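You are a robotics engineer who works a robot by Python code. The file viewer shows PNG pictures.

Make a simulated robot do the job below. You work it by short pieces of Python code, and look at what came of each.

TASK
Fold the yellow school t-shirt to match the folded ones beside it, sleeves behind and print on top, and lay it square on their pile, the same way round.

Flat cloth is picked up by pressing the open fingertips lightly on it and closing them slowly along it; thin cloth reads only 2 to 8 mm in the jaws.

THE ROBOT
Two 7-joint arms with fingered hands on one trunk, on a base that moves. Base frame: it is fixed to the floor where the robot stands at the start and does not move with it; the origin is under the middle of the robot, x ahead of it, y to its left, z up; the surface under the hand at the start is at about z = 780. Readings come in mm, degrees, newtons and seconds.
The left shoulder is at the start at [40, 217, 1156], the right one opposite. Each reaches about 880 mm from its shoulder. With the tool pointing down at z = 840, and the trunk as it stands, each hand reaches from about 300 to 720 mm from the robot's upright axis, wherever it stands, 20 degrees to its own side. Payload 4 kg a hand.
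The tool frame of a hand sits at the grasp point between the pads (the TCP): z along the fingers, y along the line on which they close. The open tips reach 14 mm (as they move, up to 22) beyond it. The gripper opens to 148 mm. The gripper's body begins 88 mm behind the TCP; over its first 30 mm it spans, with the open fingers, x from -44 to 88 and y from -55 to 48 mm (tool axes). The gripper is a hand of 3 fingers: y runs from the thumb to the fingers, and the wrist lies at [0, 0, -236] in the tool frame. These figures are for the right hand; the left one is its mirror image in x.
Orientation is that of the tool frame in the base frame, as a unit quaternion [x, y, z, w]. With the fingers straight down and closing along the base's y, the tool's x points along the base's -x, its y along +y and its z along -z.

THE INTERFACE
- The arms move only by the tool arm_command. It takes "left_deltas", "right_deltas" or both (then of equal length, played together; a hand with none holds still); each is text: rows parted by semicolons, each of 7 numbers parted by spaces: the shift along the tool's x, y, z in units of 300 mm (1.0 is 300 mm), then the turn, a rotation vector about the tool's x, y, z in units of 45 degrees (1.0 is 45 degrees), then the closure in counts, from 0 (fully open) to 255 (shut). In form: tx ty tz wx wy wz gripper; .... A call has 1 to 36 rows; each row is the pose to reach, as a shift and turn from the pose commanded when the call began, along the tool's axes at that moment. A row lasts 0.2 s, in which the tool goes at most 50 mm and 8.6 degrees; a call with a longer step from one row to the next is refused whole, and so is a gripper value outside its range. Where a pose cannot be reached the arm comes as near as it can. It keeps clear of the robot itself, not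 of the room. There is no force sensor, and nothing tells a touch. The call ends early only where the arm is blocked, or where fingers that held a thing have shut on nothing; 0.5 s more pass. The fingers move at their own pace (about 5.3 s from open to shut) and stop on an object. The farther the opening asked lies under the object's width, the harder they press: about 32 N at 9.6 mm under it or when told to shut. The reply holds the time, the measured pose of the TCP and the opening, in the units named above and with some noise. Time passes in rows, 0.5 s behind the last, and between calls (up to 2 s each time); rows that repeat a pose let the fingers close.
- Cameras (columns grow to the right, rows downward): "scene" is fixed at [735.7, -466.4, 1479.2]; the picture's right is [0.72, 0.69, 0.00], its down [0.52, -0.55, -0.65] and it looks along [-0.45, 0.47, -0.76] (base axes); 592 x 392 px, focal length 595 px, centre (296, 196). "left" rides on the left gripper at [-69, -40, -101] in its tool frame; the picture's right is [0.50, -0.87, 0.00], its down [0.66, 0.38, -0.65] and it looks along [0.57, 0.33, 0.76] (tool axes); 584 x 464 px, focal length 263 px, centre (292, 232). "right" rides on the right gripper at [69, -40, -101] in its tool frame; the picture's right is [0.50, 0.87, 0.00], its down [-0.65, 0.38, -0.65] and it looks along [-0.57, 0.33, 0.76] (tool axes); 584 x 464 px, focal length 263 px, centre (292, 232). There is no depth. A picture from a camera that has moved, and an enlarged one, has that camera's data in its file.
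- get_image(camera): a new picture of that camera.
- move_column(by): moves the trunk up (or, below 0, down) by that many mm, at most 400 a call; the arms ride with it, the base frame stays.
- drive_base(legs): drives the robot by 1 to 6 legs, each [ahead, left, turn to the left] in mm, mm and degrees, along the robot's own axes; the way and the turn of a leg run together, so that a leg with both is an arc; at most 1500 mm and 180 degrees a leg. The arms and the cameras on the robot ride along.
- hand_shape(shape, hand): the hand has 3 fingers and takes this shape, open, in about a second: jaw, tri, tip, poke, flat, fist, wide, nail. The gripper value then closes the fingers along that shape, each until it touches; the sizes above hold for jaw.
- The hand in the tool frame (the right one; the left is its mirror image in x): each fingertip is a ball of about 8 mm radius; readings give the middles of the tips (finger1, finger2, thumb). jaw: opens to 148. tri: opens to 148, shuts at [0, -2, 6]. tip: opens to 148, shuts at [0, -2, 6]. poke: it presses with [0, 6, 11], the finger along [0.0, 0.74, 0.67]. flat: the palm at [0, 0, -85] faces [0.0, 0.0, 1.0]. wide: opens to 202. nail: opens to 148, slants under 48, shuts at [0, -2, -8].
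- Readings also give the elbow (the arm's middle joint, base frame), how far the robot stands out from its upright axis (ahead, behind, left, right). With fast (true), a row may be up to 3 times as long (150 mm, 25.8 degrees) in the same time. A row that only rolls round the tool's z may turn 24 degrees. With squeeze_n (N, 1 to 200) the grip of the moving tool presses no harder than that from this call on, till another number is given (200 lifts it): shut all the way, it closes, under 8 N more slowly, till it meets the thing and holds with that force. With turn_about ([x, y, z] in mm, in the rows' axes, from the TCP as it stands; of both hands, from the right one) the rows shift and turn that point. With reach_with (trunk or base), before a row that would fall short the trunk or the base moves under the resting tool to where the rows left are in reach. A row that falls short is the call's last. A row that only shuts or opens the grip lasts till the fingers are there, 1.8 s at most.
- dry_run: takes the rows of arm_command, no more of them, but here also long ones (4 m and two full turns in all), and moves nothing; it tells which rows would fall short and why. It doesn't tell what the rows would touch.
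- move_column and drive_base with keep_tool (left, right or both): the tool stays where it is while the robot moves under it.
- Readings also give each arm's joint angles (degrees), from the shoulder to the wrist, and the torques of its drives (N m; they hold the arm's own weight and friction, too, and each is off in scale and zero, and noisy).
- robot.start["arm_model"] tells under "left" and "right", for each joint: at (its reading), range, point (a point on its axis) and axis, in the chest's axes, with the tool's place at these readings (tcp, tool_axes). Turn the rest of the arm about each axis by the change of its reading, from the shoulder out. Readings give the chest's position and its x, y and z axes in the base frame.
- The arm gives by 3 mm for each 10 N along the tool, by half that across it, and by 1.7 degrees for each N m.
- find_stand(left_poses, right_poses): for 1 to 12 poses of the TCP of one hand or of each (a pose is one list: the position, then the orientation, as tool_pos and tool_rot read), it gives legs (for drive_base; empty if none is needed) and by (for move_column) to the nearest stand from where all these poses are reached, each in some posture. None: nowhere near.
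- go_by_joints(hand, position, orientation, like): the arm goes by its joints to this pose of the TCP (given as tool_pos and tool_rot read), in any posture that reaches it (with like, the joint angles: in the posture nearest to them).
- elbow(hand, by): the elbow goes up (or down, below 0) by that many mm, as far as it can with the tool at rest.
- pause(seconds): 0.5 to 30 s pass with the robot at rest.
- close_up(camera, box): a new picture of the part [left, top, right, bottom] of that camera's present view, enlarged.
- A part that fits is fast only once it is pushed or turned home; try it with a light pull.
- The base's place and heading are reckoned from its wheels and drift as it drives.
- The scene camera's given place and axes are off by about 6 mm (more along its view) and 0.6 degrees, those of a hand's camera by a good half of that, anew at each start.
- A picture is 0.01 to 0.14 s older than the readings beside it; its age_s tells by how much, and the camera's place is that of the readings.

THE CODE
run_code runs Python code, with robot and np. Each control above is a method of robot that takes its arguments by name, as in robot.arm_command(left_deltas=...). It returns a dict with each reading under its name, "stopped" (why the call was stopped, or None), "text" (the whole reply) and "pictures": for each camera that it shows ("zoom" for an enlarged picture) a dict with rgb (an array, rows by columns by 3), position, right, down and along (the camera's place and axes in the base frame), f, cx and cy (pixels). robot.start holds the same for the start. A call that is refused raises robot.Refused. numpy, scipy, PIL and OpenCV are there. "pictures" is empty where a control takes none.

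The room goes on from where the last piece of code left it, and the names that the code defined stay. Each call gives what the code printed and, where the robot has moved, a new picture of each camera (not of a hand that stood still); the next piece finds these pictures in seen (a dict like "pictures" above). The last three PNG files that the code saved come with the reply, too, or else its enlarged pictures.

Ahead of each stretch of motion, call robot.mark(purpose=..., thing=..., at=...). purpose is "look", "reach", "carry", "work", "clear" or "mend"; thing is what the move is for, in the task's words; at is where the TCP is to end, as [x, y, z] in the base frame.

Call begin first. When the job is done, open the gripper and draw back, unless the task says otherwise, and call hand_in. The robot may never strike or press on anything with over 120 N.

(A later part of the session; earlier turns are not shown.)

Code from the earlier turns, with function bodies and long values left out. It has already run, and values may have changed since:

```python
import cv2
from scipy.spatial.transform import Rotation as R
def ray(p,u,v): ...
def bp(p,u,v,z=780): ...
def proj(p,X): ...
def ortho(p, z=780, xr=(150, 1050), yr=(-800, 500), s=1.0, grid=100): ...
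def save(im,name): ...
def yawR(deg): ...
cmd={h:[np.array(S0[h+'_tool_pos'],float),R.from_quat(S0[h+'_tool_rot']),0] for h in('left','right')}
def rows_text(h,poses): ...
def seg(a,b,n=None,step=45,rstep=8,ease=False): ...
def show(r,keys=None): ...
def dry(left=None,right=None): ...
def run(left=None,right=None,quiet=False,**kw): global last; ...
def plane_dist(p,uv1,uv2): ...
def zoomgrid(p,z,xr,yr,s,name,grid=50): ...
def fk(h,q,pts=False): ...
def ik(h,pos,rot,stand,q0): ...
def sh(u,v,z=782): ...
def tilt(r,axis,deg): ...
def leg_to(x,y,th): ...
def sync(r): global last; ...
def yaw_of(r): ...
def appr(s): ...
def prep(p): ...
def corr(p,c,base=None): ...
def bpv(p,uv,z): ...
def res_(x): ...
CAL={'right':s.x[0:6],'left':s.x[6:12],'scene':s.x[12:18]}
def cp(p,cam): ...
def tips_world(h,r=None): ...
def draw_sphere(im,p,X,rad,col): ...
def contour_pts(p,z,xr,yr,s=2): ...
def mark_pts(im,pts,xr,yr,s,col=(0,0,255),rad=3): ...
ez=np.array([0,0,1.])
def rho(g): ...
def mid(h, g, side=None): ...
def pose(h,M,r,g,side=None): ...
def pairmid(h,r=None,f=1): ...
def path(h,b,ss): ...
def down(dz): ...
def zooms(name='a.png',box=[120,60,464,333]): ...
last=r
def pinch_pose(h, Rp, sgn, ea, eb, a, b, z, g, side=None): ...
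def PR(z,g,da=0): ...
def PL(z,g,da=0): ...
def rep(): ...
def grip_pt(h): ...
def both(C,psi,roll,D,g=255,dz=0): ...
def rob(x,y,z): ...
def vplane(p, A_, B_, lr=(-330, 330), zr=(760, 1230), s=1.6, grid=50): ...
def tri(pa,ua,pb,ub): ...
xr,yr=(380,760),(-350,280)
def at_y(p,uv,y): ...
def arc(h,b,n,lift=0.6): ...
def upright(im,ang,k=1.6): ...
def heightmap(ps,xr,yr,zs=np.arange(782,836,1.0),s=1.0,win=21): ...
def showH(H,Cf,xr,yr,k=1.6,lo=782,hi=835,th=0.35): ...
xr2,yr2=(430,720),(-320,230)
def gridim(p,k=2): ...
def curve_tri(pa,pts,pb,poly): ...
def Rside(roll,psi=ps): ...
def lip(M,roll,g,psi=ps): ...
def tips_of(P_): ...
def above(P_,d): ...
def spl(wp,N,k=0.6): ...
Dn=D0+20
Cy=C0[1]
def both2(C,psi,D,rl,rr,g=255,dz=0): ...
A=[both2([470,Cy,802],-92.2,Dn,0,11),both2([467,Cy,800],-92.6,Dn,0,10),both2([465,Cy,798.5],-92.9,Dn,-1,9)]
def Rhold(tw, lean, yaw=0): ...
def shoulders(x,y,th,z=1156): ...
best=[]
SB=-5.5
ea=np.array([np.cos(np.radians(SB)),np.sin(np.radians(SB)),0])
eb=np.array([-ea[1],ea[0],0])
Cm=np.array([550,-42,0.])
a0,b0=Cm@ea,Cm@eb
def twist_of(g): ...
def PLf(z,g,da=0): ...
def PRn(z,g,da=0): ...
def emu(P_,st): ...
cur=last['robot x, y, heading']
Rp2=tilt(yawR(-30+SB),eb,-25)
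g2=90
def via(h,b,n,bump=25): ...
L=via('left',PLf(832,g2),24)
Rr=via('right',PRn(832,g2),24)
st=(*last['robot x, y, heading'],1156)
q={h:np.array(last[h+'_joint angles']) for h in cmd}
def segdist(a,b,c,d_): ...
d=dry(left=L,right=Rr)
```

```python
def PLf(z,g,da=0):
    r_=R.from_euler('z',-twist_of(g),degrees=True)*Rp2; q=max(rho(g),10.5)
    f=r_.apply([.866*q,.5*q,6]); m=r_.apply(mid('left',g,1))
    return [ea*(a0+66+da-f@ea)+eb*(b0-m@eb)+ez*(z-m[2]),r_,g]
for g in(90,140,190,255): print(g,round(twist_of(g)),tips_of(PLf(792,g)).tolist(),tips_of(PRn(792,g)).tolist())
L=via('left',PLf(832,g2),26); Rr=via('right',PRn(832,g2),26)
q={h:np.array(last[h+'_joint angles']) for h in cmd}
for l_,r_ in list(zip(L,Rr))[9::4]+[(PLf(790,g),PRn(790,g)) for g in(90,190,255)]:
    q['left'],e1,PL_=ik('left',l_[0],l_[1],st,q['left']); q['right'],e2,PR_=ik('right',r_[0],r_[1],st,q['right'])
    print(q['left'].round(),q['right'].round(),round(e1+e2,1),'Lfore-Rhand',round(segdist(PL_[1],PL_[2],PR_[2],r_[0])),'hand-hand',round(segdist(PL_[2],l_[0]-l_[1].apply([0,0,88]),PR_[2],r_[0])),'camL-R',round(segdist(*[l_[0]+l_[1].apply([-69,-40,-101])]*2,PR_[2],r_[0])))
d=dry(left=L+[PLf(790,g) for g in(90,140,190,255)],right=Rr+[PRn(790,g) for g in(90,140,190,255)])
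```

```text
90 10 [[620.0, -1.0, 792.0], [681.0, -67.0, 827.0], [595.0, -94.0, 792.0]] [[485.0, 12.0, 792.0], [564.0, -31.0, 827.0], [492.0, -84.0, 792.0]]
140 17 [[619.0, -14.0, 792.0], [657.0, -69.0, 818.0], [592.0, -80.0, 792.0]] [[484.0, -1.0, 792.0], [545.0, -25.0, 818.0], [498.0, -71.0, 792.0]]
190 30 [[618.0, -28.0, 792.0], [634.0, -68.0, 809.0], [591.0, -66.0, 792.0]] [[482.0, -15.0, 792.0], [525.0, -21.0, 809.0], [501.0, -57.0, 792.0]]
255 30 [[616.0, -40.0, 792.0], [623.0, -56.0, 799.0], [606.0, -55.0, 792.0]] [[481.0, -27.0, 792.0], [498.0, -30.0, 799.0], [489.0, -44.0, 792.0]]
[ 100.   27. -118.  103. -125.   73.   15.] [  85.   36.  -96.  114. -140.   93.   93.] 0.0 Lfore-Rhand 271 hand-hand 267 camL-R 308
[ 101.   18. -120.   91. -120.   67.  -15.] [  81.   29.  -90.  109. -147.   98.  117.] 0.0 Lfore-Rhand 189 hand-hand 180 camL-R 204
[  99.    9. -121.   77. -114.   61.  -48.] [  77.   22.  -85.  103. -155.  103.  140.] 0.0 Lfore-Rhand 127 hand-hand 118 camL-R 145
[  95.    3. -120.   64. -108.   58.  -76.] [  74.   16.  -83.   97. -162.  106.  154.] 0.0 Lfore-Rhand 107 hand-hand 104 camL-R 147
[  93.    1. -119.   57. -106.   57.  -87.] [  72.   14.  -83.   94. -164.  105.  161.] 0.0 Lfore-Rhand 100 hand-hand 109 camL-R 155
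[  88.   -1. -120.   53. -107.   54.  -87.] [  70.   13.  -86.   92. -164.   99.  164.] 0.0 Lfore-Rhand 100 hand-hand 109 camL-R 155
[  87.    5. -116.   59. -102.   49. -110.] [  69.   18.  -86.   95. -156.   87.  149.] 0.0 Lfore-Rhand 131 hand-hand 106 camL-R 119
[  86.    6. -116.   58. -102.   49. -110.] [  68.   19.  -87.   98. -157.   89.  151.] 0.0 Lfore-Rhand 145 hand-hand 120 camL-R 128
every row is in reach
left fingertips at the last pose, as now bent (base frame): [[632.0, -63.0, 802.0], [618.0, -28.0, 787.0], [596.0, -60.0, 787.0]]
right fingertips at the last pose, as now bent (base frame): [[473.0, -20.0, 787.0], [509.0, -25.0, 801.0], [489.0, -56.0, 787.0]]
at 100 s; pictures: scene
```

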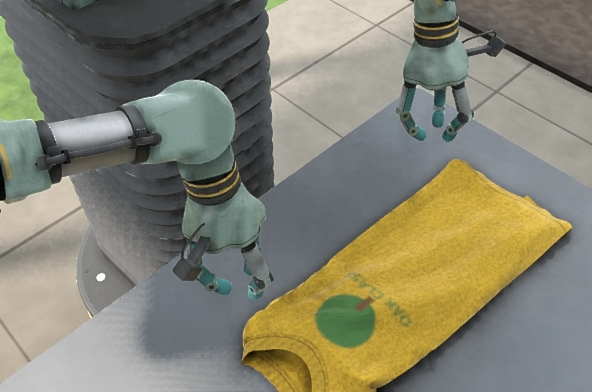

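```python
camT=dict(position=np.array([69,-40,-101.]),right=np.array([.5,.866,0]),down=np.array([-.655,.378,-.654]),along=np.array([-.567,.327,.756]),f=263.3,cx=292,cy=232)
camT=corr(camT,CAL['right'])
KN={}
for w,uvs in((0,[(246,205),(153,215)]),(28,[(222,192),(130,214)]),(72,[(174,173),(65,208)]),(101,[(140,160),(46,207)])):
    out=[]
    for uv in uvs:
        d_=ray(camT,*uv); X=camT['position']+d_*(10.5-camT['position'][0])/d_[0]; out.append([-X[1],X[2]])
    KN[w]=np.array(out); print(w,KN[w].round(1).tolist())
def hand_spheres(h,P_):
    p,r_,g=P_; w=max(148*(1-g/255),0); ws=sorted(KN); K=np.array([[np.interp(w,ws,[KN[k][i,j] for k in ws]) for j in(0,1)] for i in(0,1)])
    ch=np.array([[max(rho(g),10),4 if g>245 else 6],K[0],K[1],[36,-100]]); S_=[]
    for ang in(30,150,-90):
        c,s_=np.cos(np.radians(ang)),np.sin(np.radians(ang))
        for i in range(3):
            for t in np.linspace(0,1,5):
                q_=ch[i]+(ch[i+1]-ch[i])*t; S_.append([q_[0]*c,q_[0]*s_,q_[1],[9.5,12,14][i]])
    for z_,rad in((-118,0),(-135,0)):
        for ang in range(0,360,30): S_.append([25*np.cos(np.radians(ang)),25*np.sin(np.radians(ang)),z_+5,24])
    for z_ in(-155,-175,-195): S_.append([0,0,z_,34])
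    S_.append([0,0,-236,48]); sx=1 if h=='right' else -1
    S_.append([sx*72,-42,-110,24]); S_.append([sx*55,-32,-130,16])
    S_=np.array(S_); return p+r_.apply(S_[:,:3]),S_[:,3]
def clear_(Pl,Pr,stand=None,q=None):
    a,ra=hand_spheres('left',Pl); b,rb=hand_spheres('right',Pr)
    if stand is not None:
        for h,P_ in(('left',Pl),('right',Pr)):
            q[h],e,K=ik(h,P_[0],P_[1],stand,q[h]); t=np.linspace(0,1,12)[:,None]; F=K[2]+(K[1]-K[2])*t; rr=np.interp(t[:,0],[0,.3,.35,.6,.7,1],[46,44,32,32,50,58])
            q[h+'e']=e
            if h=='left': a=np.vstack([a,F]); ra=np.r_[ra,rr]
            else: b=np.vstack([b,F]); rb=np.r_[rb,rr]
    return round(float((np.linalg.norm(a[:,None]-b[None],axis=2)-ra[:,None]-rb[None]).min()))
Rp3=tilt(yawR(90+SB),eb,-25)
def PRn2(z,g,da=0):
    r_=R.from_euler('z',-twist_of(g),degrees=True)*Rp3; q=max(rho(g),10.5)
    f=r_.apply([.866*q,.5*q,6]); m=r_.apply([0,.5*q,6])
    return [ea*(a0-70+da-f@ea)+eb*(b0-m@eb)+ez*(z-m[2]),r_,g]
for g in(90,140,190,255):
    q={h:np.array(last[h+'_joint angles']) for h in cmd}
    print(g,'A',clear_(PLf(790,g),PRn(790,g),st,dict(q)),'near shut',clear_(PLf(790,g),PRn(790,255),st,dict(q)),'| B',clear_(PLf(790,g),PRn2(790,g),st,dict(q)),'near shut',clear_(PLf(790,g),PRn2(790,255),st,dict(q)), tips_of(PRn2(792,g)).tolist())
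```

```text
0 [[24.7, -20.8], [49.1, -42.9]]
28 [[34.2, -19.5], [53.8, -45.6]]
72 [[50.7, -20.9], [65.4, -51.0]]
101 [[61.0, -21.9], [68.2, -52.5]]
90 A -18 near shut 29 | B -16 near shut -6 [[476.0, -83.0, 792.0], [501.0, 10.0, 792.0], [561.0, -56.0, 827.0]]
140 A -15 near shut 21 | B -11 near shut -9 [[477.0, -69.0, 792.0], [504.0, -3.0, 792.0], [542.0, -58.0, 818.0]]
190 A -4 near shut 16 | B -12 near shut -3 [[478.0, -55.0, 792.0], [505.0, -18.0, 792.0], [521.0, -57.0, 809.0]]
255 A 14 near shut 14 | B -2 near shut -2 [[480.0, -43.0, 792.0], [490.0, -28.0, 792.0], [496.0, -44.0, 799.0]]
at 100 s; pictures: none, as the robot has not moved
```

```python
def Rh(h,tw,lean,yaw=0):
    return R.from_euler('z',yaw,degrees=True)*R.from_euler('x',-lean,degrees=True)*R.from_euler('y',-tw,degrees=True)*yawR(-60 if h=='left' else 0)
for h,P_ in(('left',PLf(790,255)),('right',PRn(790,255))):
    print(h,(R.from_euler('z',-SB,degrees=True)*P_[1]*yawR(-60 if h=='left' else 0).inv()).as_euler('XYZ',degrees=True))
def hold(C,yaw,D,twl,ll,twr,lr,g=255):
    e=R.from_euler('z',yaw,degrees=True).apply([1,0,0]); out=[]
    for h,s_,tw,le in(('left',1,twl,ll),('right',-1,twr,lr)):
        r_=Rh(h,tw,le,yaw); out.append([np.array(C,float)+e*s_*D/2-r_.apply([0,0,4]),r_,g])
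    return out
res=[]
for stand in[(3,-600,-20,1156),(3,-640,-16,1156),(3,-560,-28,1156),(3,-660,-12,1156),(3,-620,-24,1156),(3,-680,-18,1156)]:
  for twl,ll,twr,lr in[(35,45,40,0),(35,45,40,-12),(30,45,40,10),(35,50,38,-5),(30,45,35,-10)]:
    q={'left':np.array([95,10,-116,50,-102,49,-100.]),'right':np.array([75,25,-87,50,-150,80,120.])}; o=[]
    for y_,z_ in((-870,1055),(-750,950),(-630,845)):
        Pl,Pr=hold([747,y_,z_],0,126,twl,ll,twr,lr); c=clear_(Pl,Pr,stand,q); o.append((c,round(q['lefte']),round(q['righte']),int(q['left'][3]),int(q['right'][3])))
    print(stand[1:3],(twl,ll,twr,lr),o)
```

```text
left [-13.12 -21.47  -2.5 ]
right [ 13.12 -21.47   2.5 ]
(-600, -20) (35, 45, 40, 0) [(9, 0, 0, 18, 67), (9, 0, 0, 56, 68), (9, 0, 0, 59, 51)]
(-600, -20) (35, 45, 40, -12) [(17, 0, 0, 18, 65), (17, 0, 0, 56, 69), (17, 0, 0, 59, 56)]
(-600, -20) (30, 45, 40, 10) [(14, 9, 0, 10, 68), (14, 30, 0, 2, 66), (14, 36, 0, 2, 45)]
(-600, -20) (35, 50, 38, -5) [(14, 0, 0, 28, 63), (14, 0, 0, 57, 66), (14, 0, 0, 58, 51)]
(-600, -20) (30, 45, 35, -10) [(19, 9, 0, 10, 58), (19, 30, 0, 2, 63), (19, 36, 0, 2, 49)]
(-640, -16) (35, 45, 40, 0) [(9, 0, 0, 25, 73), (9, 0, 0, 55, 71), (9, 0, 0, 55, 51)]
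(-640, -16) (35, 45, 40, -12) [(17, 0, 0, 25, 72), (17, 0, 0, 55, 73), (17, 0, 0, 55, 57)]
(-640, -16) (30, 45, 40, 10) [(14, 7, 0, 10, 73), (14, 27, 0, 2, 69), (14, 28, 0, 4, 43)]
(-640, -16) (35, 50, 38, -5) [(14, 0, 0, 31, 70), (14, 0, 0, 55, 70), (14, 0, 0, 54, 51)]
(-640, -16) (30, 45, 35, -10) [(19, 7, 0, 10, 66), (19, 27, 0, 2, 67), (19, 28, 0, 4, 50)]
(-560, -28) (35, 45, 40, 0) [(9, 0, 0, 32, 51), (9, 0, 0, 63, 57), (9, 0, 0, 68, 42)]
(-560, -28) (35, 45, 40, -12) [(17, 0, 0, 32, 47), (17, 0, 0, 63, 57), (17, 0, 0, 68, 46)]
(-560, -28) (30, 45, 40, 10) [(14, 0, 0, 13, 53), (14, 0, 0, 57, 56), (14, 0, 11, 62, 44)]
(-560, -28) (35, 50, 38, -5) [(14, 0, 0, 38, 45), (14, 0, 0, 64, 55), (14, 0, 0, 67, 41)]
(-560, -28) (30, 45, 35, -10) [(19, 0, 0, 13, 36), (19, 0, 0, 57, 49), (19, 0, 0, 62, 37)]
(-660, -12) (35, 45, 40, 0) [(9, 2, 0, 10, 78), (9, 31, 0, 2, 75), (9, 30, 0, 5, 53)]
(-660, -12) (35, 45, 40, -12) [(17, 2, 0, 10, 78), (17, 31, 0, 2, 77), (17, 30, 0, 5, 60)]
(-660, -12) (30, 45, 40, 10) [(14, 13, 0, 10, 78), (14, 18, 0, 2, 72), (14, 17, 0, 6, 46)]
(-660, -12) (35, 50, 38, -5) [(14, 0, 0, 23, 76), (14, 0, 0, 50, 74), (14, 0, 0, 47, 54)]
(-660, -12) (30, 45, 35, -10) [(19, 13, 0, 10, 72), (19, 18, 0, 2, 72), (19, 17, 0, 6, 54)]
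(-620, -24) (35, 45, 40, 0) [(9, 0, 0, 44, 61), (9, 0, 0, 65, 61), (9, 0, 6, 66, 43)]
(-620, -24) (35, 45, 40, -12) [(17, 0, 0, 44, 60), (17, 0, 0, 65, 63), (17, 0, 0, 66, 46)]
(-620, -24) (30, 45, 40, 10) [(14, 0, 0, 34, 62), (14, 0, 0, 59, 59), (14, 0, 23, 60, 47)]
(-620, -24) (35, 50, 38, -5) [(14, 0, 0, 47, 58), (14, 0, 0, 66, 60), (14, 0, 1, 65, 40)]
(-620, -24) (30, 45, 35, -10) [(19, 0, 0, 34, 52), (19, 0, 0, 59, 56), (19, 0, 0, 60, 37)]
(-680, -18) (35, 45, 40, 0) [(9, 0, 0, 46, 70), (9, 0, 0, 62, 65), (9, 0, 10, 59, 44)]
(-680, -18) (35, 45, 40, -12) [(17, 0, 0, 46, 71), (17, 0, 0, 62, 68), (17, 0, 0, 59, 46)]
(-680, -18) (30, 45, 40, 10) [(14, 0, 0, 36, 69), (14, 0, 0, 56, 61), (14, 0, 29, 52, 47)]
(-680, -18) (35, 50, 38, -5) [(14, 0, 0, 48, 68), (14, 0, 0, 63, 64), (14, 0, 4, 57, 41)]
(-680, -18) (30, 45, 35, -10) [(19, 0, 0, 36, 63), (19, 0, 0, 56, 62), (19, 0, 0, 52, 37)]
at 100 s; pictures: none, as the robot has not moved
```

```python
def shift(P_,d): return [P_[0]+d,P_[1],P_[2]]
Lw=shift(PLf(835,g2),eb*75+ea*10)
L=via('left',Lw,26); Rr=via('right',PRn(830,g2),26)
q={h:np.array(last[h+'_joint angles']) for h in cmd}
print([clear_(a,b,st,q) for a,b in list(zip(L,Rr))[13::3]],[clear_(Lw,PRn(790,g),st,q) for g in(90,140,190,255)])
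Lw=shift(PLf(870,g2),eb*110+ea*25)
L=via('left',Lw,26)
q={h:np.array(last[h+'_joint angles']) for h in cmd}
print([clear_(a,b,st,q) for a,b in list(zip(L,Rr))[13::3]],[clear_(Lw,PRn(790,g),st,q) for g in(90,140,190,255)])
print([clear_(p,PRn(790,255),st,q) for p in seg(Lw,PLf(820,g2),n=6)])
d=dry(left=L,right=Rr)
```

```text
[84, 40, 14, 3, 0] [4, 11, 27, 47]
[106, 64, 44, 38, 37] [46, 52, 65, 86]
[72, 61, 54, 52, 55, 45]
every row is in reach
left fingertips at the last pose, as now bent (base frame): [[688.0, 48.0, 891.0], [663.0, 75.0, 877.0], [653.0, 37.0, 877.0]]
right fingertips at the last pose, as now bent (base frame): [[503.0, -16.0, 836.0], [535.0, -33.0, 851.0], [505.0, -55.0, 836.0]]
at 100 s; pictures: scene
```

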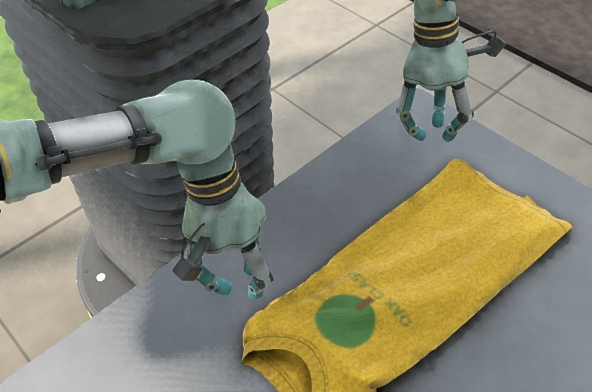

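```python
robot.mark(purpose='reach',thing='yellow t-shirt',at=PRn(790,g2)[0].round().tolist())
r=run(left=L,right=Rr); show(r,['torq','elbow'])
P14={k:cp(robot.get_image(camera=k)['pictures'][k],k) for k in('left','right','scene')}
ims=[]
for k in('right','left'):
    im=ortho(P14[k],796,xr2,yr2,1.8,50)
    mark_pts(im,list(tips_of(PRn(790,g2)))+list(tips_of(PLf(790,g2))),xr2,yr2,1.8,(255,255,255),14); ims.append(im)
save(np.vstack(ims),'a.png')
```

```text
time_s 105.3
left_tool_pos [665.9, 54.5, 887.0]
left_tool_rot [0.374, 0.902, 0.028, 0.215]
left_gripper_width 96.9
left_joint angles [97.0, 13.4, -118.3, 60.9, -100.8, 57.2, -99.6]
right_tool_pos [511.5, -33.9, 846.5]
right_tool_rot [0.219, 0.951, 0.063, 0.207]
right_gripper_width 95.4
right_joint angles [72.9, 13.9, -83.8, 96.2, -164.4, 105.9, 162.4]
chest position [-46.8, -30.7, 1156.4]
left_joint torques [30.53, -1.24, 3.08, -0.79, -0.3, -0.62, 0.1]
left_elbow [350.0, 241.0, 1187.0]
right_joint torques [17.32, 0.85, 6.51, 1.75, -0.31, -0.28, 0.02]
right_elbow [331.0, -310.0, 1054.0]
at 105 s; pictures: scene, right, left, a.png
```

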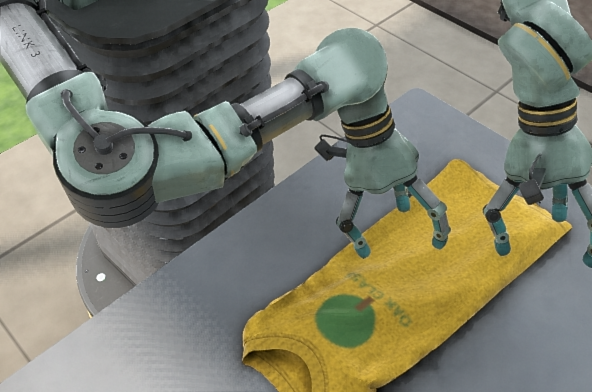

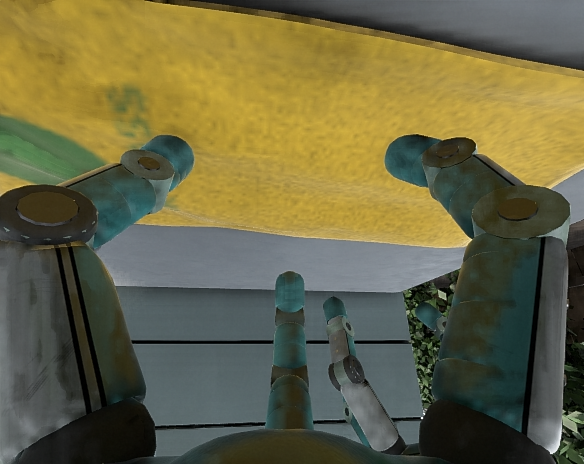

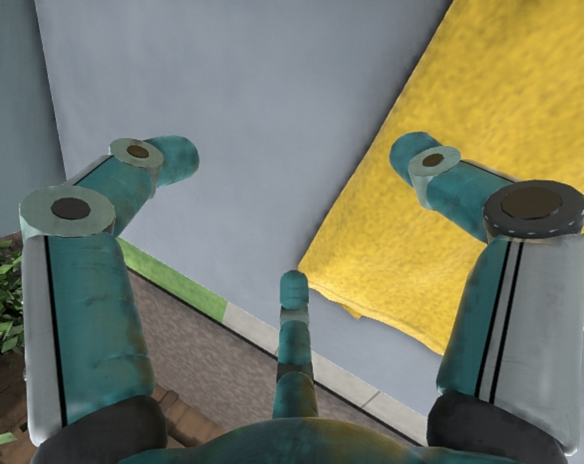

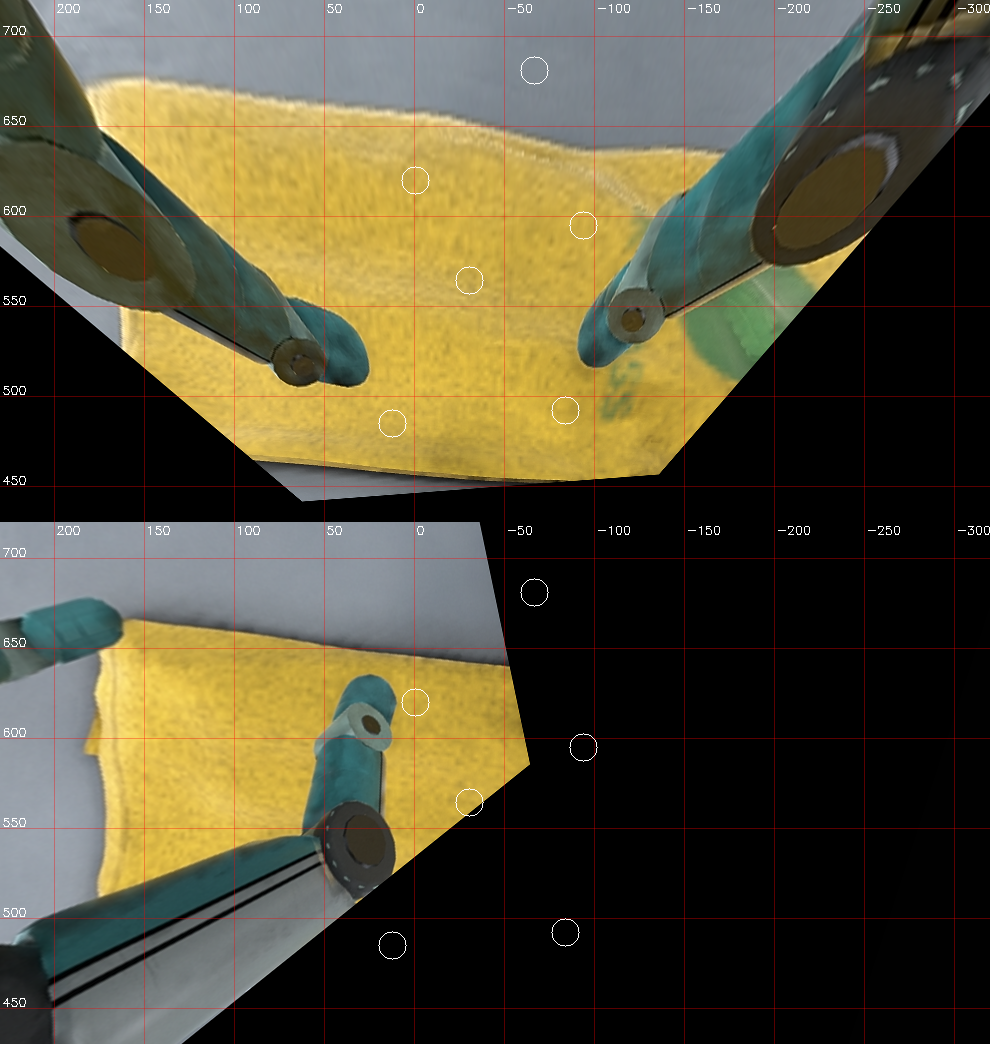

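```python
Rr=[PRn(z_,g2) for z_ in(822,809,799,793,789.5,787.5)]
n=28
Rr+=[PRn(787.5,g2+(255-g2)*i/n) for i in range(1,n+1)]; Rr+=[Rr[-1]]*2
d=dry(right=Rr)
if 'every row' in d['text']:
    r=run(right=Rr); show(r,['tips','torq']); rep()
    a=robot.close_up(camera='right',box=[120,60,464,333])['pictures']['zoom']
    c=robot.close_up(camera='scene',box=[290,170,500,320])['pictures']['zoom']
    save(np.hstack([a['rgb'][:392],c['rgb']]),'a.png')
    P15={k:cp(robot.get_image(camera=k)['pictures'][k],k) for k in('left','right','scene')}
    save(ortho(P15['scene'],798,xr,yr,1.6,50),'b.png')
```

```text
every row is in reach
right fingertips at the last pose, as now bent (base frame): [[447.0, 0.0, 777.0], [535.0, -12.0, 812.0], [487.0, -87.0, 777.0]]
time_s 112.8
left_tool_pos [666.0, 54.2, 887.1]
left_tool_rot [0.374, 0.902, 0.028, 0.215]
left_gripper_width 96.9
left_joint angles [97.0, 13.4, -118.2, 60.9, -100.8, 57.3, -99.6]
right_tool_pos [487.7, -34.1, 794.6]
right_tool_rot [0.047, 0.975, 0.099, 0.191]
right_gripper_width 12.2
right_joint angles [68.3, 19.2, -87.2, 99.6, -158.4, 89.4, 151.7]
chest position [-46.9, -31.1, 1155.8]
left_fingertips [[-47.5, 28.2, 5.9], [47.6, 27.6, 7.2], [0.3, -56.0, 6.5]]
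left_joint torques [31.43, -0.07, 3.73, -0.84, -0.25, -0.49, 0.09]
right_fingertips [[4.8, 1.2, 1.4], [-4.6, 2.1, 0.9], [-0.1, -7.3, 2.3]]
right_joint torques [16.71, 0.53, 6.25, 2.08, -0.19, -0.2, -0.02]
left cmd [665.03  53.65 887.18] meas [666.0, 54.2, 887.1] 
 [[716.92  41.22 905.13]
 [657.33 105.92 868.95]
 [631.38  13.44 869.27]]
right cmd [486.87 -34.8  795.16] meas [487.7, -34.1, 794.6] 
 [[483.87 -32.06 791.84]
 [492.4  -32.49 795.9 ]
 [488.28 -40.83 791.01]]
at 113 s; pictures: scene, right, a.png, b.png
```

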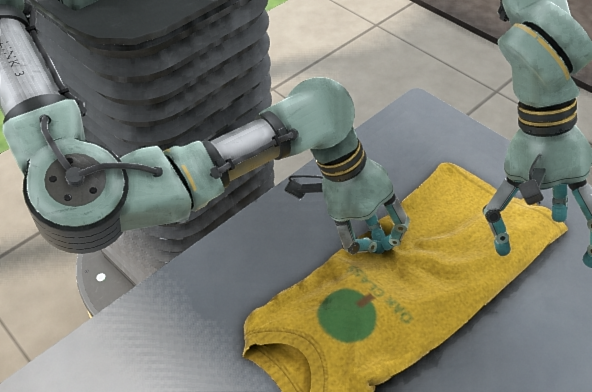

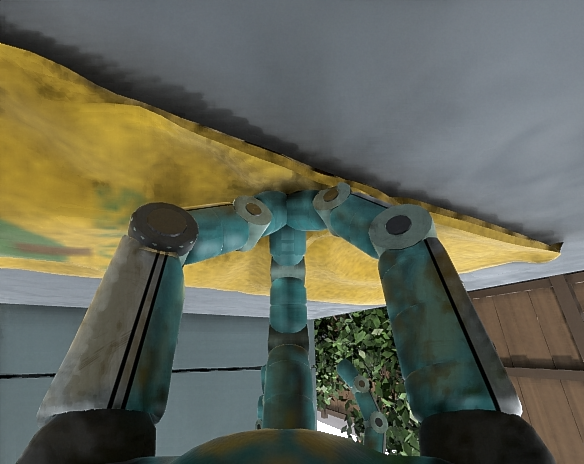

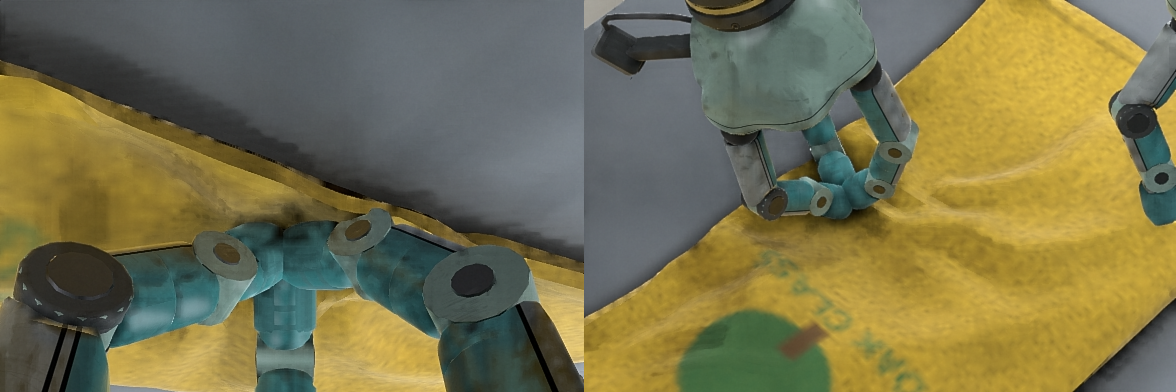

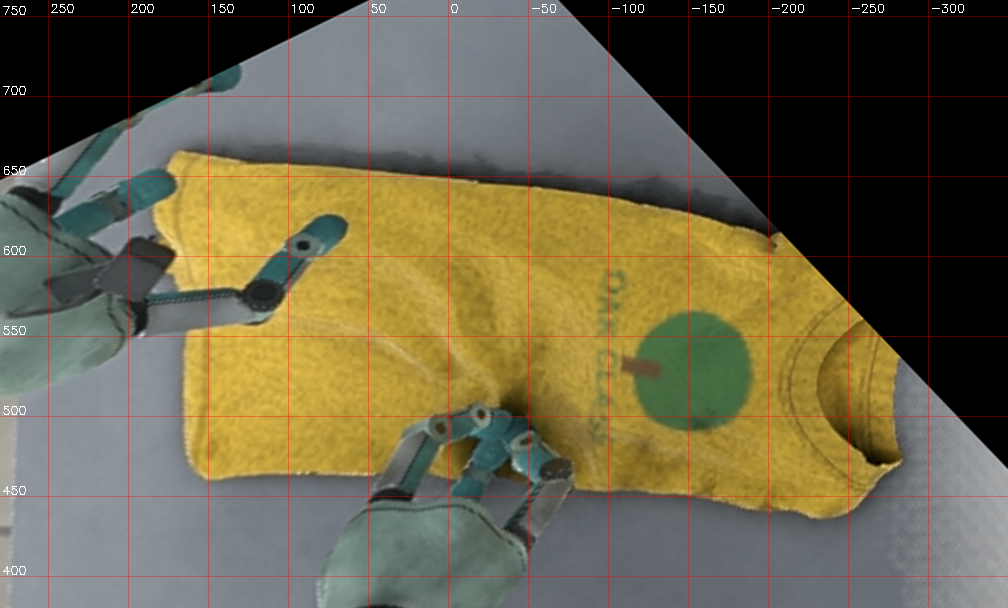

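```python
def tw2(g):
    sp=1.732*max(rho(g),10.5); return np.degrees(np.arcsin(min(0.5,np.interp(sp,[45,110],[22.5,0])/sp)))
TF,TN=8,2
def PF(z,g,da=0,db=0):
    r_=R.from_euler('z',-tw2(g),degrees=True)*tilt(yawR(-30+SB),eb,-TF); m=r_.apply(mid('left',g,1))
    return [ea*(a0+62+da-m@ea)+eb*(b0+db-m@eb)+ez*(z-m[2]),r_,g]
def PN(z,g,da=0,db=0):
    r_=R.from_euler('z',-tw2(g),degrees=True)*tilt(yawR(30+SB),eb,TN); m=r_.apply(mid('right',g,-1))
    return [ea*(a0-60+da-m@ea)+eb*(b0+db-m@eb)+ez*(z-m[2]),r_,g]
for st2 in[(3,-50,-15,1156),(3,-60,-23,1156),(3,-90,-23,1156)]:
  q={h:np.array(last[h+'_joint angles']) for h in cmd}
  for g in(0,90,150,200,255):
    c=clear_(PF(790,g),PN(790,g),st2,q); print(st2[1:3],g,round(tw2(g)),c,q['left'].round(),q['right'].round(),round(q['lefte']+q['righte'],1))
for g in(0,150,200,255): print(tips_of(PF(790,g)).tolist(),tips_of(PN(790,g)).tolist())
```

```text
(-50, -15) 0 0 37 [  93.   19. -124.   68.  -99.   67.  -81.] [  76.   -7.  -94.   78. -133.  102.  104.] 0.0
(-50, -15) 90 3 19 [  94.   20. -124.   72. -100.   65.  -80.] [  75.   -8.  -94.   74. -133.  102.  104.] 0.0
(-50, -15) 150 13 7 [  94.   21. -124.   75. -100.   64.  -88.] [  75.   -9.  -92.   71. -134.  103.  112.] 0.0
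(-50, -15) 200 30 1 [  94.   22. -124.   77.  -99.   62. -105.] [  73.  -10.  -90.   69. -137.  105.  126.] 0.0
(-50, -15) 255 30 -5 [  94.   23. -124.   79. -100.   61. -103.] [  73.  -10.  -90.   67. -137.  104.  125.] 0.0
(-60, -23) 0 0 45 [  96.   32. -127.   79. -103.   64.  -73.] [  75.  -18.  -95.   67. -134.  103.   97.] 0.0
(-60, -23) 90 3 26 [  97.   33. -127.   83. -104.   63.  -73.] [  75.  -20.  -94.   63. -133.  103.   97.] 0.0
(-60, -23) 150 13 12 [  97.   34. -128.   85. -104.   61.  -81.] [  74.  -21.  -93.   59. -135.  103.  105.] 0.0
(-60, -23) 200 30 5 [  97.   35. -128.   87. -103.   59.  -97.] [  72.  -22.  -90.   56. -138.  104.  118.] 0.0
(-60, -23) 255 30 -2 [  97.   36. -128.   89. -104.   59.  -96.] [  73.  -22.  -90.   55. -137.  104.  117.] 0.0
(-90, -23) 0 0 44 [  97.   36. -127.   82. -104.   64.  -74.] [  71.  -23.  -90.   62. -142.  108.   93.] 0.7
(-90, -23) 90 3 25 [  97.   37. -128.   86. -105.   63.  -74.] [  71.  -23.  -90.   60. -140.  106.   95.] 6.3
(-90, -23) 150 13 11 [  98.   38. -129.   88. -105.   61.  -82.] [  71.  -23.  -90.   59. -139.  105.  105.] 10.9
(-90, -23) 200 30 4 [  98.   39. -129.   90. -104.   58.  -99.] [  72.  -23.  -90.   58. -138.  103.  121.] 13.5
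(-90, -23) 255 30 -3 [  98.   40. -129.   91. -105.   58.  -97.] [  72.  -23.  -90.   56. -138.  103.  120.] 13.8
[[618.0, 22.0, 790.0], [733.0, -60.0, 807.0], [605.0, -118.0, 790.0]] [[368.0, -25.0, 794.0], [497.0, 34.0, 790.0], [483.0, -107.0, 790.0]]
[[622.0, -17.0, 790.0], [665.0, -66.0, 798.0], [601.0, -79.0, 790.0]] [[436.0, -18.0, 792.0], [501.0, -5.0, 790.0], [480.0, -68.0, 790.0]]
[[624.0, -31.0, 790.0], [640.0, -68.0, 795.0], [600.0, -65.0, 790.0]] [[461.0, -16.0, 791.0], [502.0, -20.0, 790.0], [478.0, -53.0, 790.0]]
[[617.0, -41.0, 790.0], [624.0, -57.0, 792.0], [606.0, -55.0, 790.0]] [[477.0, -27.0, 791.0], [496.0, -29.0, 790.0], [485.0, -44.0, 790.0]]
at 113 s; pictures: none, as the robot has not moved
```

```python
def PF(z,g,da=0,db=0):
    r_=R.from_euler('z',-tw2(g),degrees=True)*tilt(yawR(-30+SB),eb,-np.interp(g,[0,255],[4,1])); m=r_.apply(mid('left',g,1))
    return [ea*(a0+62+da-m@ea)+eb*(b0+db-m@eb)+ez*(z-m[2]),r_,g]
def PN(z,g,da=0,db=0):
    r_=R.from_euler('z',-tw2(g),degrees=True)*tilt(yawR(30+SB),eb,np.interp(g,[0,255],[3,-1])); m=r_.apply(mid('right',g,-1))
    return [ea*(a0-60+da-m@ea)+eb*(b0+db-m@eb)+ez*(z-m[2]),r_,g]
st2=(3,-45,-16,1156); q={h:np.array(last[h+'_joint angles']) for h in cmd}
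for g in(0,90,150,200,255):
    c=clear_(PF(790,g),PN(790,g),st2,q); print(g,c,q['left'].round(),q['right'].round(),round(q['lefte']+q['righte'],1))
p0=cmd['right']
up=[[p0[0]+ez*d_,p0[1],255-9*(i+1)] for i,d_ in enumerate((3,9,17,25))]
Rr=up+seg(up[-1],PN(830,0),n=23,ease=False)
L=[[cmd['left'][0],cmd['left'][1],max(0,90-9*i)] for i in range(1,len(Rr)+1)]
q={h:np.array(last[h+'_joint angles']) for h in cmd}
print([clear_(a,b,st,q) for a,b in list(zip(L,Rr))[3::4]],[tips_of(p)[:,2].min() for p in Rr[::3]])
d=dry(left=L,right=Rr)
```

```text
0 44 [  92.   18. -123.   62.  -95.   71.  -88.] [  76.   -8.  -94.   76. -132.  103.  102.] 0.0
90 32 [  92.   19. -123.   65.  -95.   71.  -89.] [  75.   -9.  -94.   74. -134.  102.  104.] 0.0
150 23 [  92.   19. -123.   67.  -95.   70.  -98.] [  74.   -9.  -93.   72. -136.  103.  113.] 0.0
200 14 [  93.   19. -124.   69.  -94.   70. -114.] [  73.  -10.  -90.   70. -140.  105.  127.] 0.0
255 12 [  93.   20. -124.   70.  -94.   70. -114.] [  73.  -10.  -91.   69. -140.  105.  126.] 0.0
[71, 67, 64, 65, 70, 74] [np.float64(790.0), np.float64(811.0), np.float64(812.0), np.float64(813.0), np.float64(816.0), np.float64(818.0), np.float64(822.0), np.float64(825.0), np.float64(828.0)]
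every row is in reach
left fingertips at the last pose, as now bent (base frame): [[717.0, 41.0, 905.0], [657.0, 107.0, 869.0], [631.0, 13.0, 870.0]]
right fingertips at the last pose, as now bent (base frame): [[445.0, -33.0, 837.0], [454.0, -28.0, 836.0], [453.0, -38.0, 835.0]]
at 113 s; pictures: scene
```

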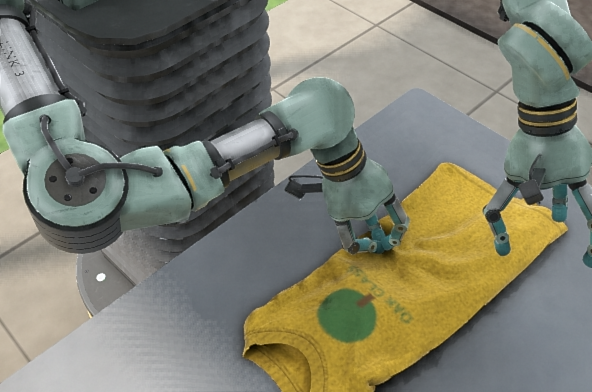

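```python
robot.mark(purpose='mend',thing='yellow t-shirt',at=PN(790,0)[0].round().tolist())
r=run(left=L,right=Rr,quiet=True)
lg=leg_to(3,-45,-16); print(lg)
r=robot.drive_base(legs=[lg],keep_tool='both'); sync(r); show(r,['stopped','time','tool','width','robot','angles'])
P16={k:cp(robot.get_image(camera=k)['pictures'][k],k) for k in('left','right','scene')}
ims=[]
for k in('right','scene'):
    im=ortho(P16[k],796,xr2,yr2,1.8,50)
    mark_pts(im,list(tips_of(PN(790,0)))+list(tips_of(PF(790,0))),xr2,yr2,1.8,(255,255,255),14); ims.append(im)
save(np.vstack(ims),'a.png')
```

```text
[60.82715261749739, -5.621237052950668, -15.4]
stopped None
time_s 121.9
left_tool_pos [666.5, 56.9, 887.3]
left_tool_rot [0.372, 0.903, 0.027, 0.215]
left_gripper_width 147.4
left_joint angles [108.7, 42.0, -129.6, 98.9, -120.2, 56.2, -69.2]
right_tool_pos [451.5, -29.7, 837.3]
right_tool_rot [-0.214, 0.977, 0.008, -0.024]
right_gripper_width 147.8
right_joint angles [82.0, -7.4, -94.9, 80.7, -126.7, 103.0, 105.7]
robot x, y, heading [4.7, -45.7, -15.9]
at 122 s; pictures: scene, right, left, a.png
```

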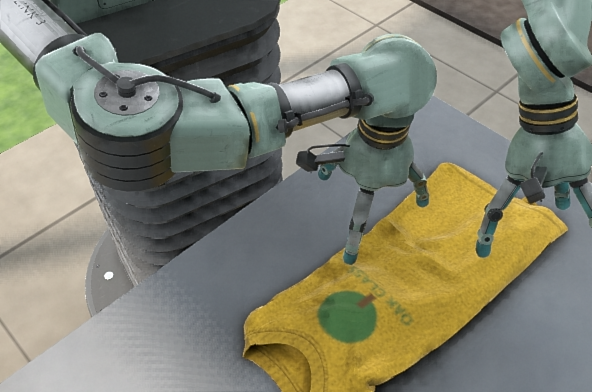

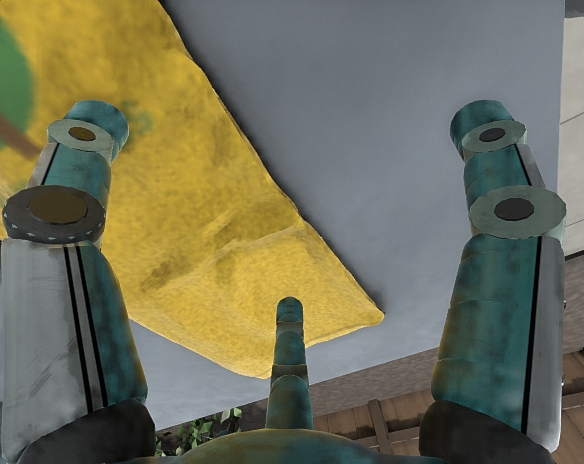

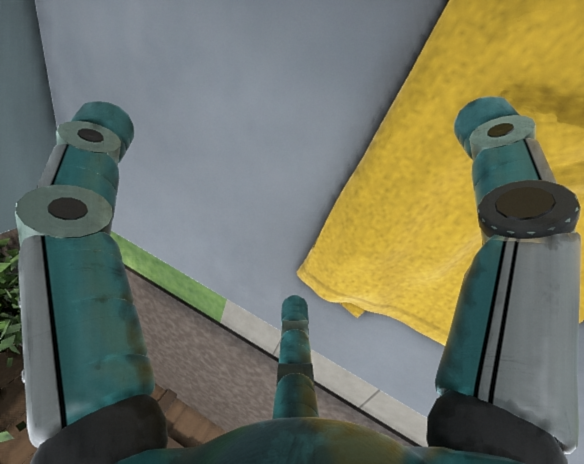

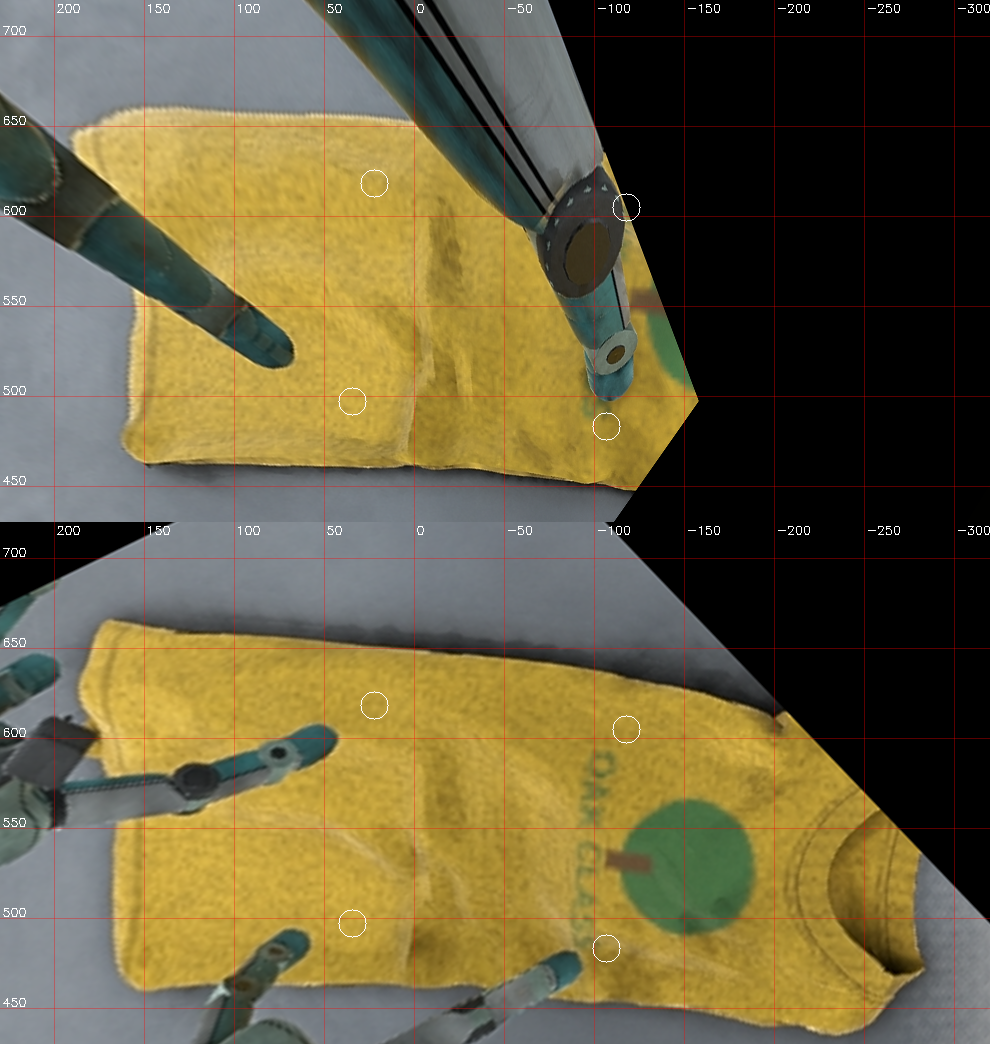

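```python
cmd['left'][2]=0; cmd['right'][2]=0
L=seg(cmd['left'],PF(830,0),n=8,ease=True); Rr=seg(cmd['right'],PN(828,0),n=8)
for z_ in(818,806,798,792,788.5,786.5): L.append(PF(z_,0)); Rr.append(PN(z_,0))
q={h:np.array(last[h+'_joint angles']) for h in cmd}; st=(*last['robot x, y, heading'],1156)
print([clear_(a,b,st,q) for a,b in list(zip(L,Rr))[1::2]])
d=dry(left=L,right=Rr)
if 'every row' in d['text']:
    r=run(left=L,right=Rr); show(r,['torq']); rep()
    gs=np.arange(6,91,6)
    r=run(left=[PF(786.5,g) for g in gs],right=[PN(786.5,g) for g in gs]); show(r,['tips','torq']); rep()
    c=robot.close_up(camera='scene',box=[290,170,540,350])['pictures']['zoom']; save(cv2.resize(c['rgb'],None,fx=1.6,fy=1.6,interpolation=cv2.INTER_CUBIC),'a.png')
```

```text
[56, 52, 46, 44, 44, 44, 44]
every row is in reach
left fingertips at the last pose, as now bent (base frame): [[734.0, -61.0, 795.0], [618.0, 22.0, 787.0], [605.0, -120.0, 787.0]]
right fingertips at the last pose, as now bent (base frame): [[368.0, -25.0, 793.0], [497.0, 33.0, 786.0], [483.0, -108.0, 786.0]]
time_s 125.4
left_tool_pos [652.1, -53.1, 800.0]
left_tool_rot [0.305, 0.952, 0.009, 0.032]
left_gripper_width 147.4
left_joint angles [92.2, 18.6, -121.3, 64.2, -97.5, 72.4, -86.8]
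right_tool_pos [449.6, -31.8, 797.4]
right_tool_rot [-0.214, 0.977, 0.003, -0.02]
right_gripper_width 147.8
right_joint angles [78.1, -7.8, -97.4, 78.9, -129.3, 99.9, 106.6]
chest position [11.3, -44.5, 1155.1]
left_joint torques [23.56, 0.03, 1.66, 0.46, -0.05, -0.07, 0.12]
right_joint torques [14.77, 0.34, 4.1, 0.89, 0.05, 0.07, 0.03]
left cmd [651.86 -51.81 795.33] meas [652.1, -53.1, 800.0] 
 [[ 734.09  -60.48  798.96]
 [ 618.34   22.41  792.56]
 [ 605.28 -120.    791.73]]
right cmd [449.98 -32.37 794.63] meas [449.6, -31.8, 797.4] 
 [[ 368.13  -24.08  794.26]
 [ 496.88   35.1   788.91]
 [ 483.77 -107.34  790.42]]
time_s 129.3
left_tool_pos [638.4, -53.3, 796.8]
left_tool_rot [0.328, 0.944, 0.005, 0.027]
left_gripper_width 21.7
left_joint angles [92.5, 19.7, -121.4, 68.0, -98.0, 71.6, -86.8]
right_tool_pos [463.4, -32.6, 795.4]
right_tool_rot [-0.187, 0.982, 0.002, -0.012]
right_gripper_width 78.3
right_joint angles [77.9, -8.3, -97.1, 76.3, -129.9, 99.2, 107.9]
chest position [11.6, -44.8, 1155.1]
left_fingertips [[-10.8, 7.1, 4.3], [16.9, 10.4, 3.5], [-0.5, -13.3, 3.8]]
left_joint torques [25.58, -0.26, 2.41, -0.97, -0.12, -0.13, 0.13]
right_fingertips [[35.4, 19.8, 4.9], [-36.6, 20.8, 4.2], [0.4, -49.8, 6.6]]
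right_joint torques [14.41, -1.35, 4.98, 1.69, 0.48, -0.04, 0.04]
left cmd [638.87 -51.92 793.92] meas [638.4, -53.3, 796.8] 
 [[651.49 -54.46 793.21]
 [631.79 -34.69 792.78]
 [630.76 -64.08 792.67]]
right cmd [462.95 -32.25 793.27] meas [463.4, -32.6, 795.4] 
 [[423.09 -27.2  791.48]
 [489.68   0.19 790.54]
 [481.17 -79.07 788.39]]
at 130 s; pictures: scene, right, left, a.png
```

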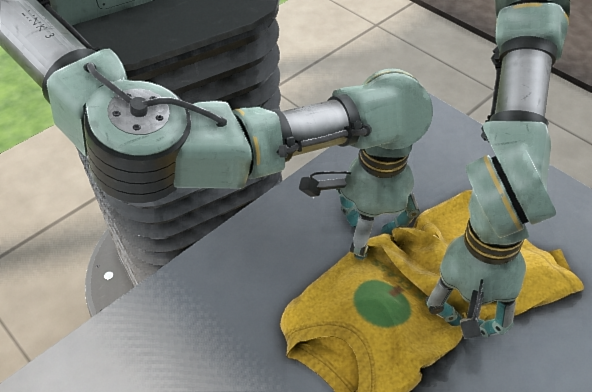

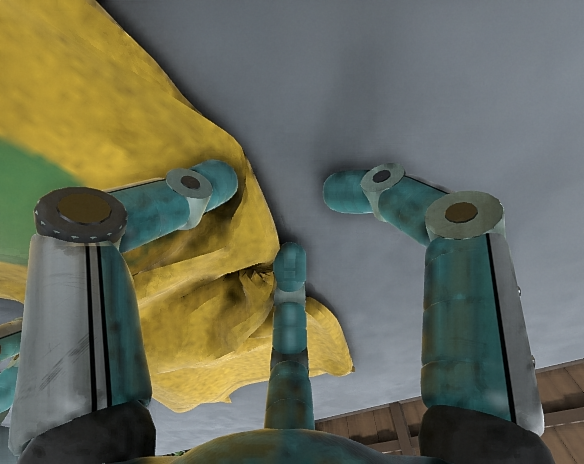

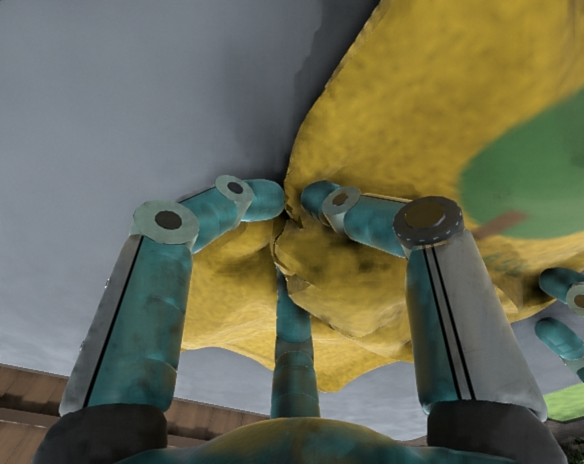

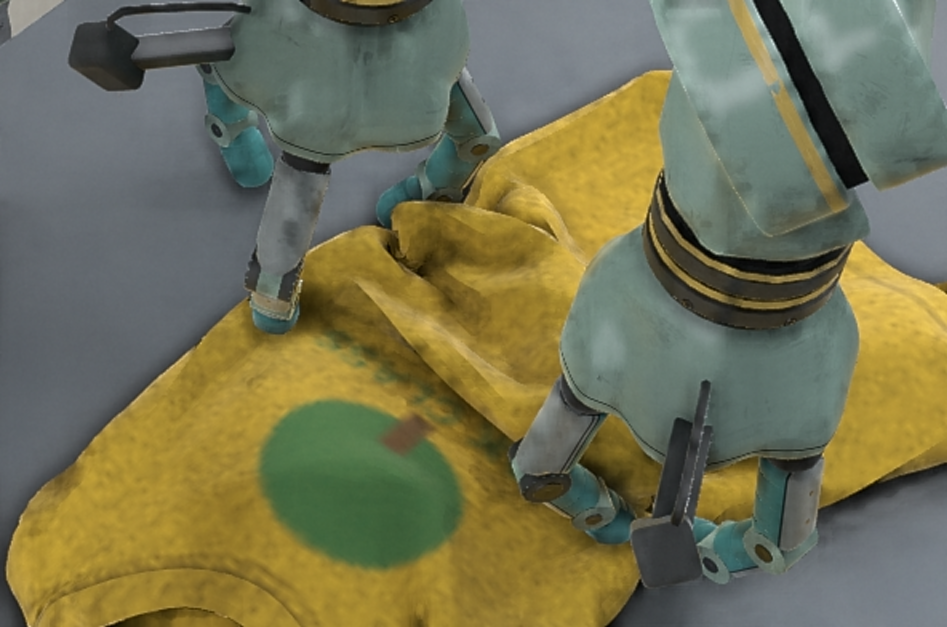

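```python
r=robot.pause(seconds=0.5); last=r; show(r,['time','width','tips']); rep()
P17={k:cp(robot.get_image(camera=k)['pictures'][k],k) for k in('left','right','scene')}
z=zooms(box=[130,130,450,384])
c=robot.close_up(camera='scene',box=[270,170,592,392])['pictures']['zoom']; save(cv2.resize(c['rgb'],None,fx=1.8,fy=1.8,interpolation=cv2.INTER_CUBIC),'b.png')
save(ortho(P17['scene'],800,xr,yr,1.6,50),'c.png')
```

```text
time_s 130.5
left_gripper_width 19.8
left_fingertips [[-12.6, 7.7, 5.7], [17.0, 10.7, 4.2], [0.5, -12.4, 5.0]]
right_gripper_width 49.4
right_fingertips [[24.9, 15.1, 5.2], [-25.9, 15.6, 6.1], [0.0, -34.4, 6.4]]
left cmd [638.87 -51.92 793.92] meas [638.6, -53.2, 797.3] 
 [[653.55 -55.02 792.42]
 [632.14 -34.3  792.59]
 [630.8  -62.66 791.95]]
right cmd [462.95 -32.25 793.27] meas [463.4, -32.6, 795.5] 
 [[434.57 -27.79 790.96]
 [481.56  -8.57 788.86]
 [475.95 -64.6  788.95]]
at 131 s; pictures: scene, right, a.png, b.png, c.png
```

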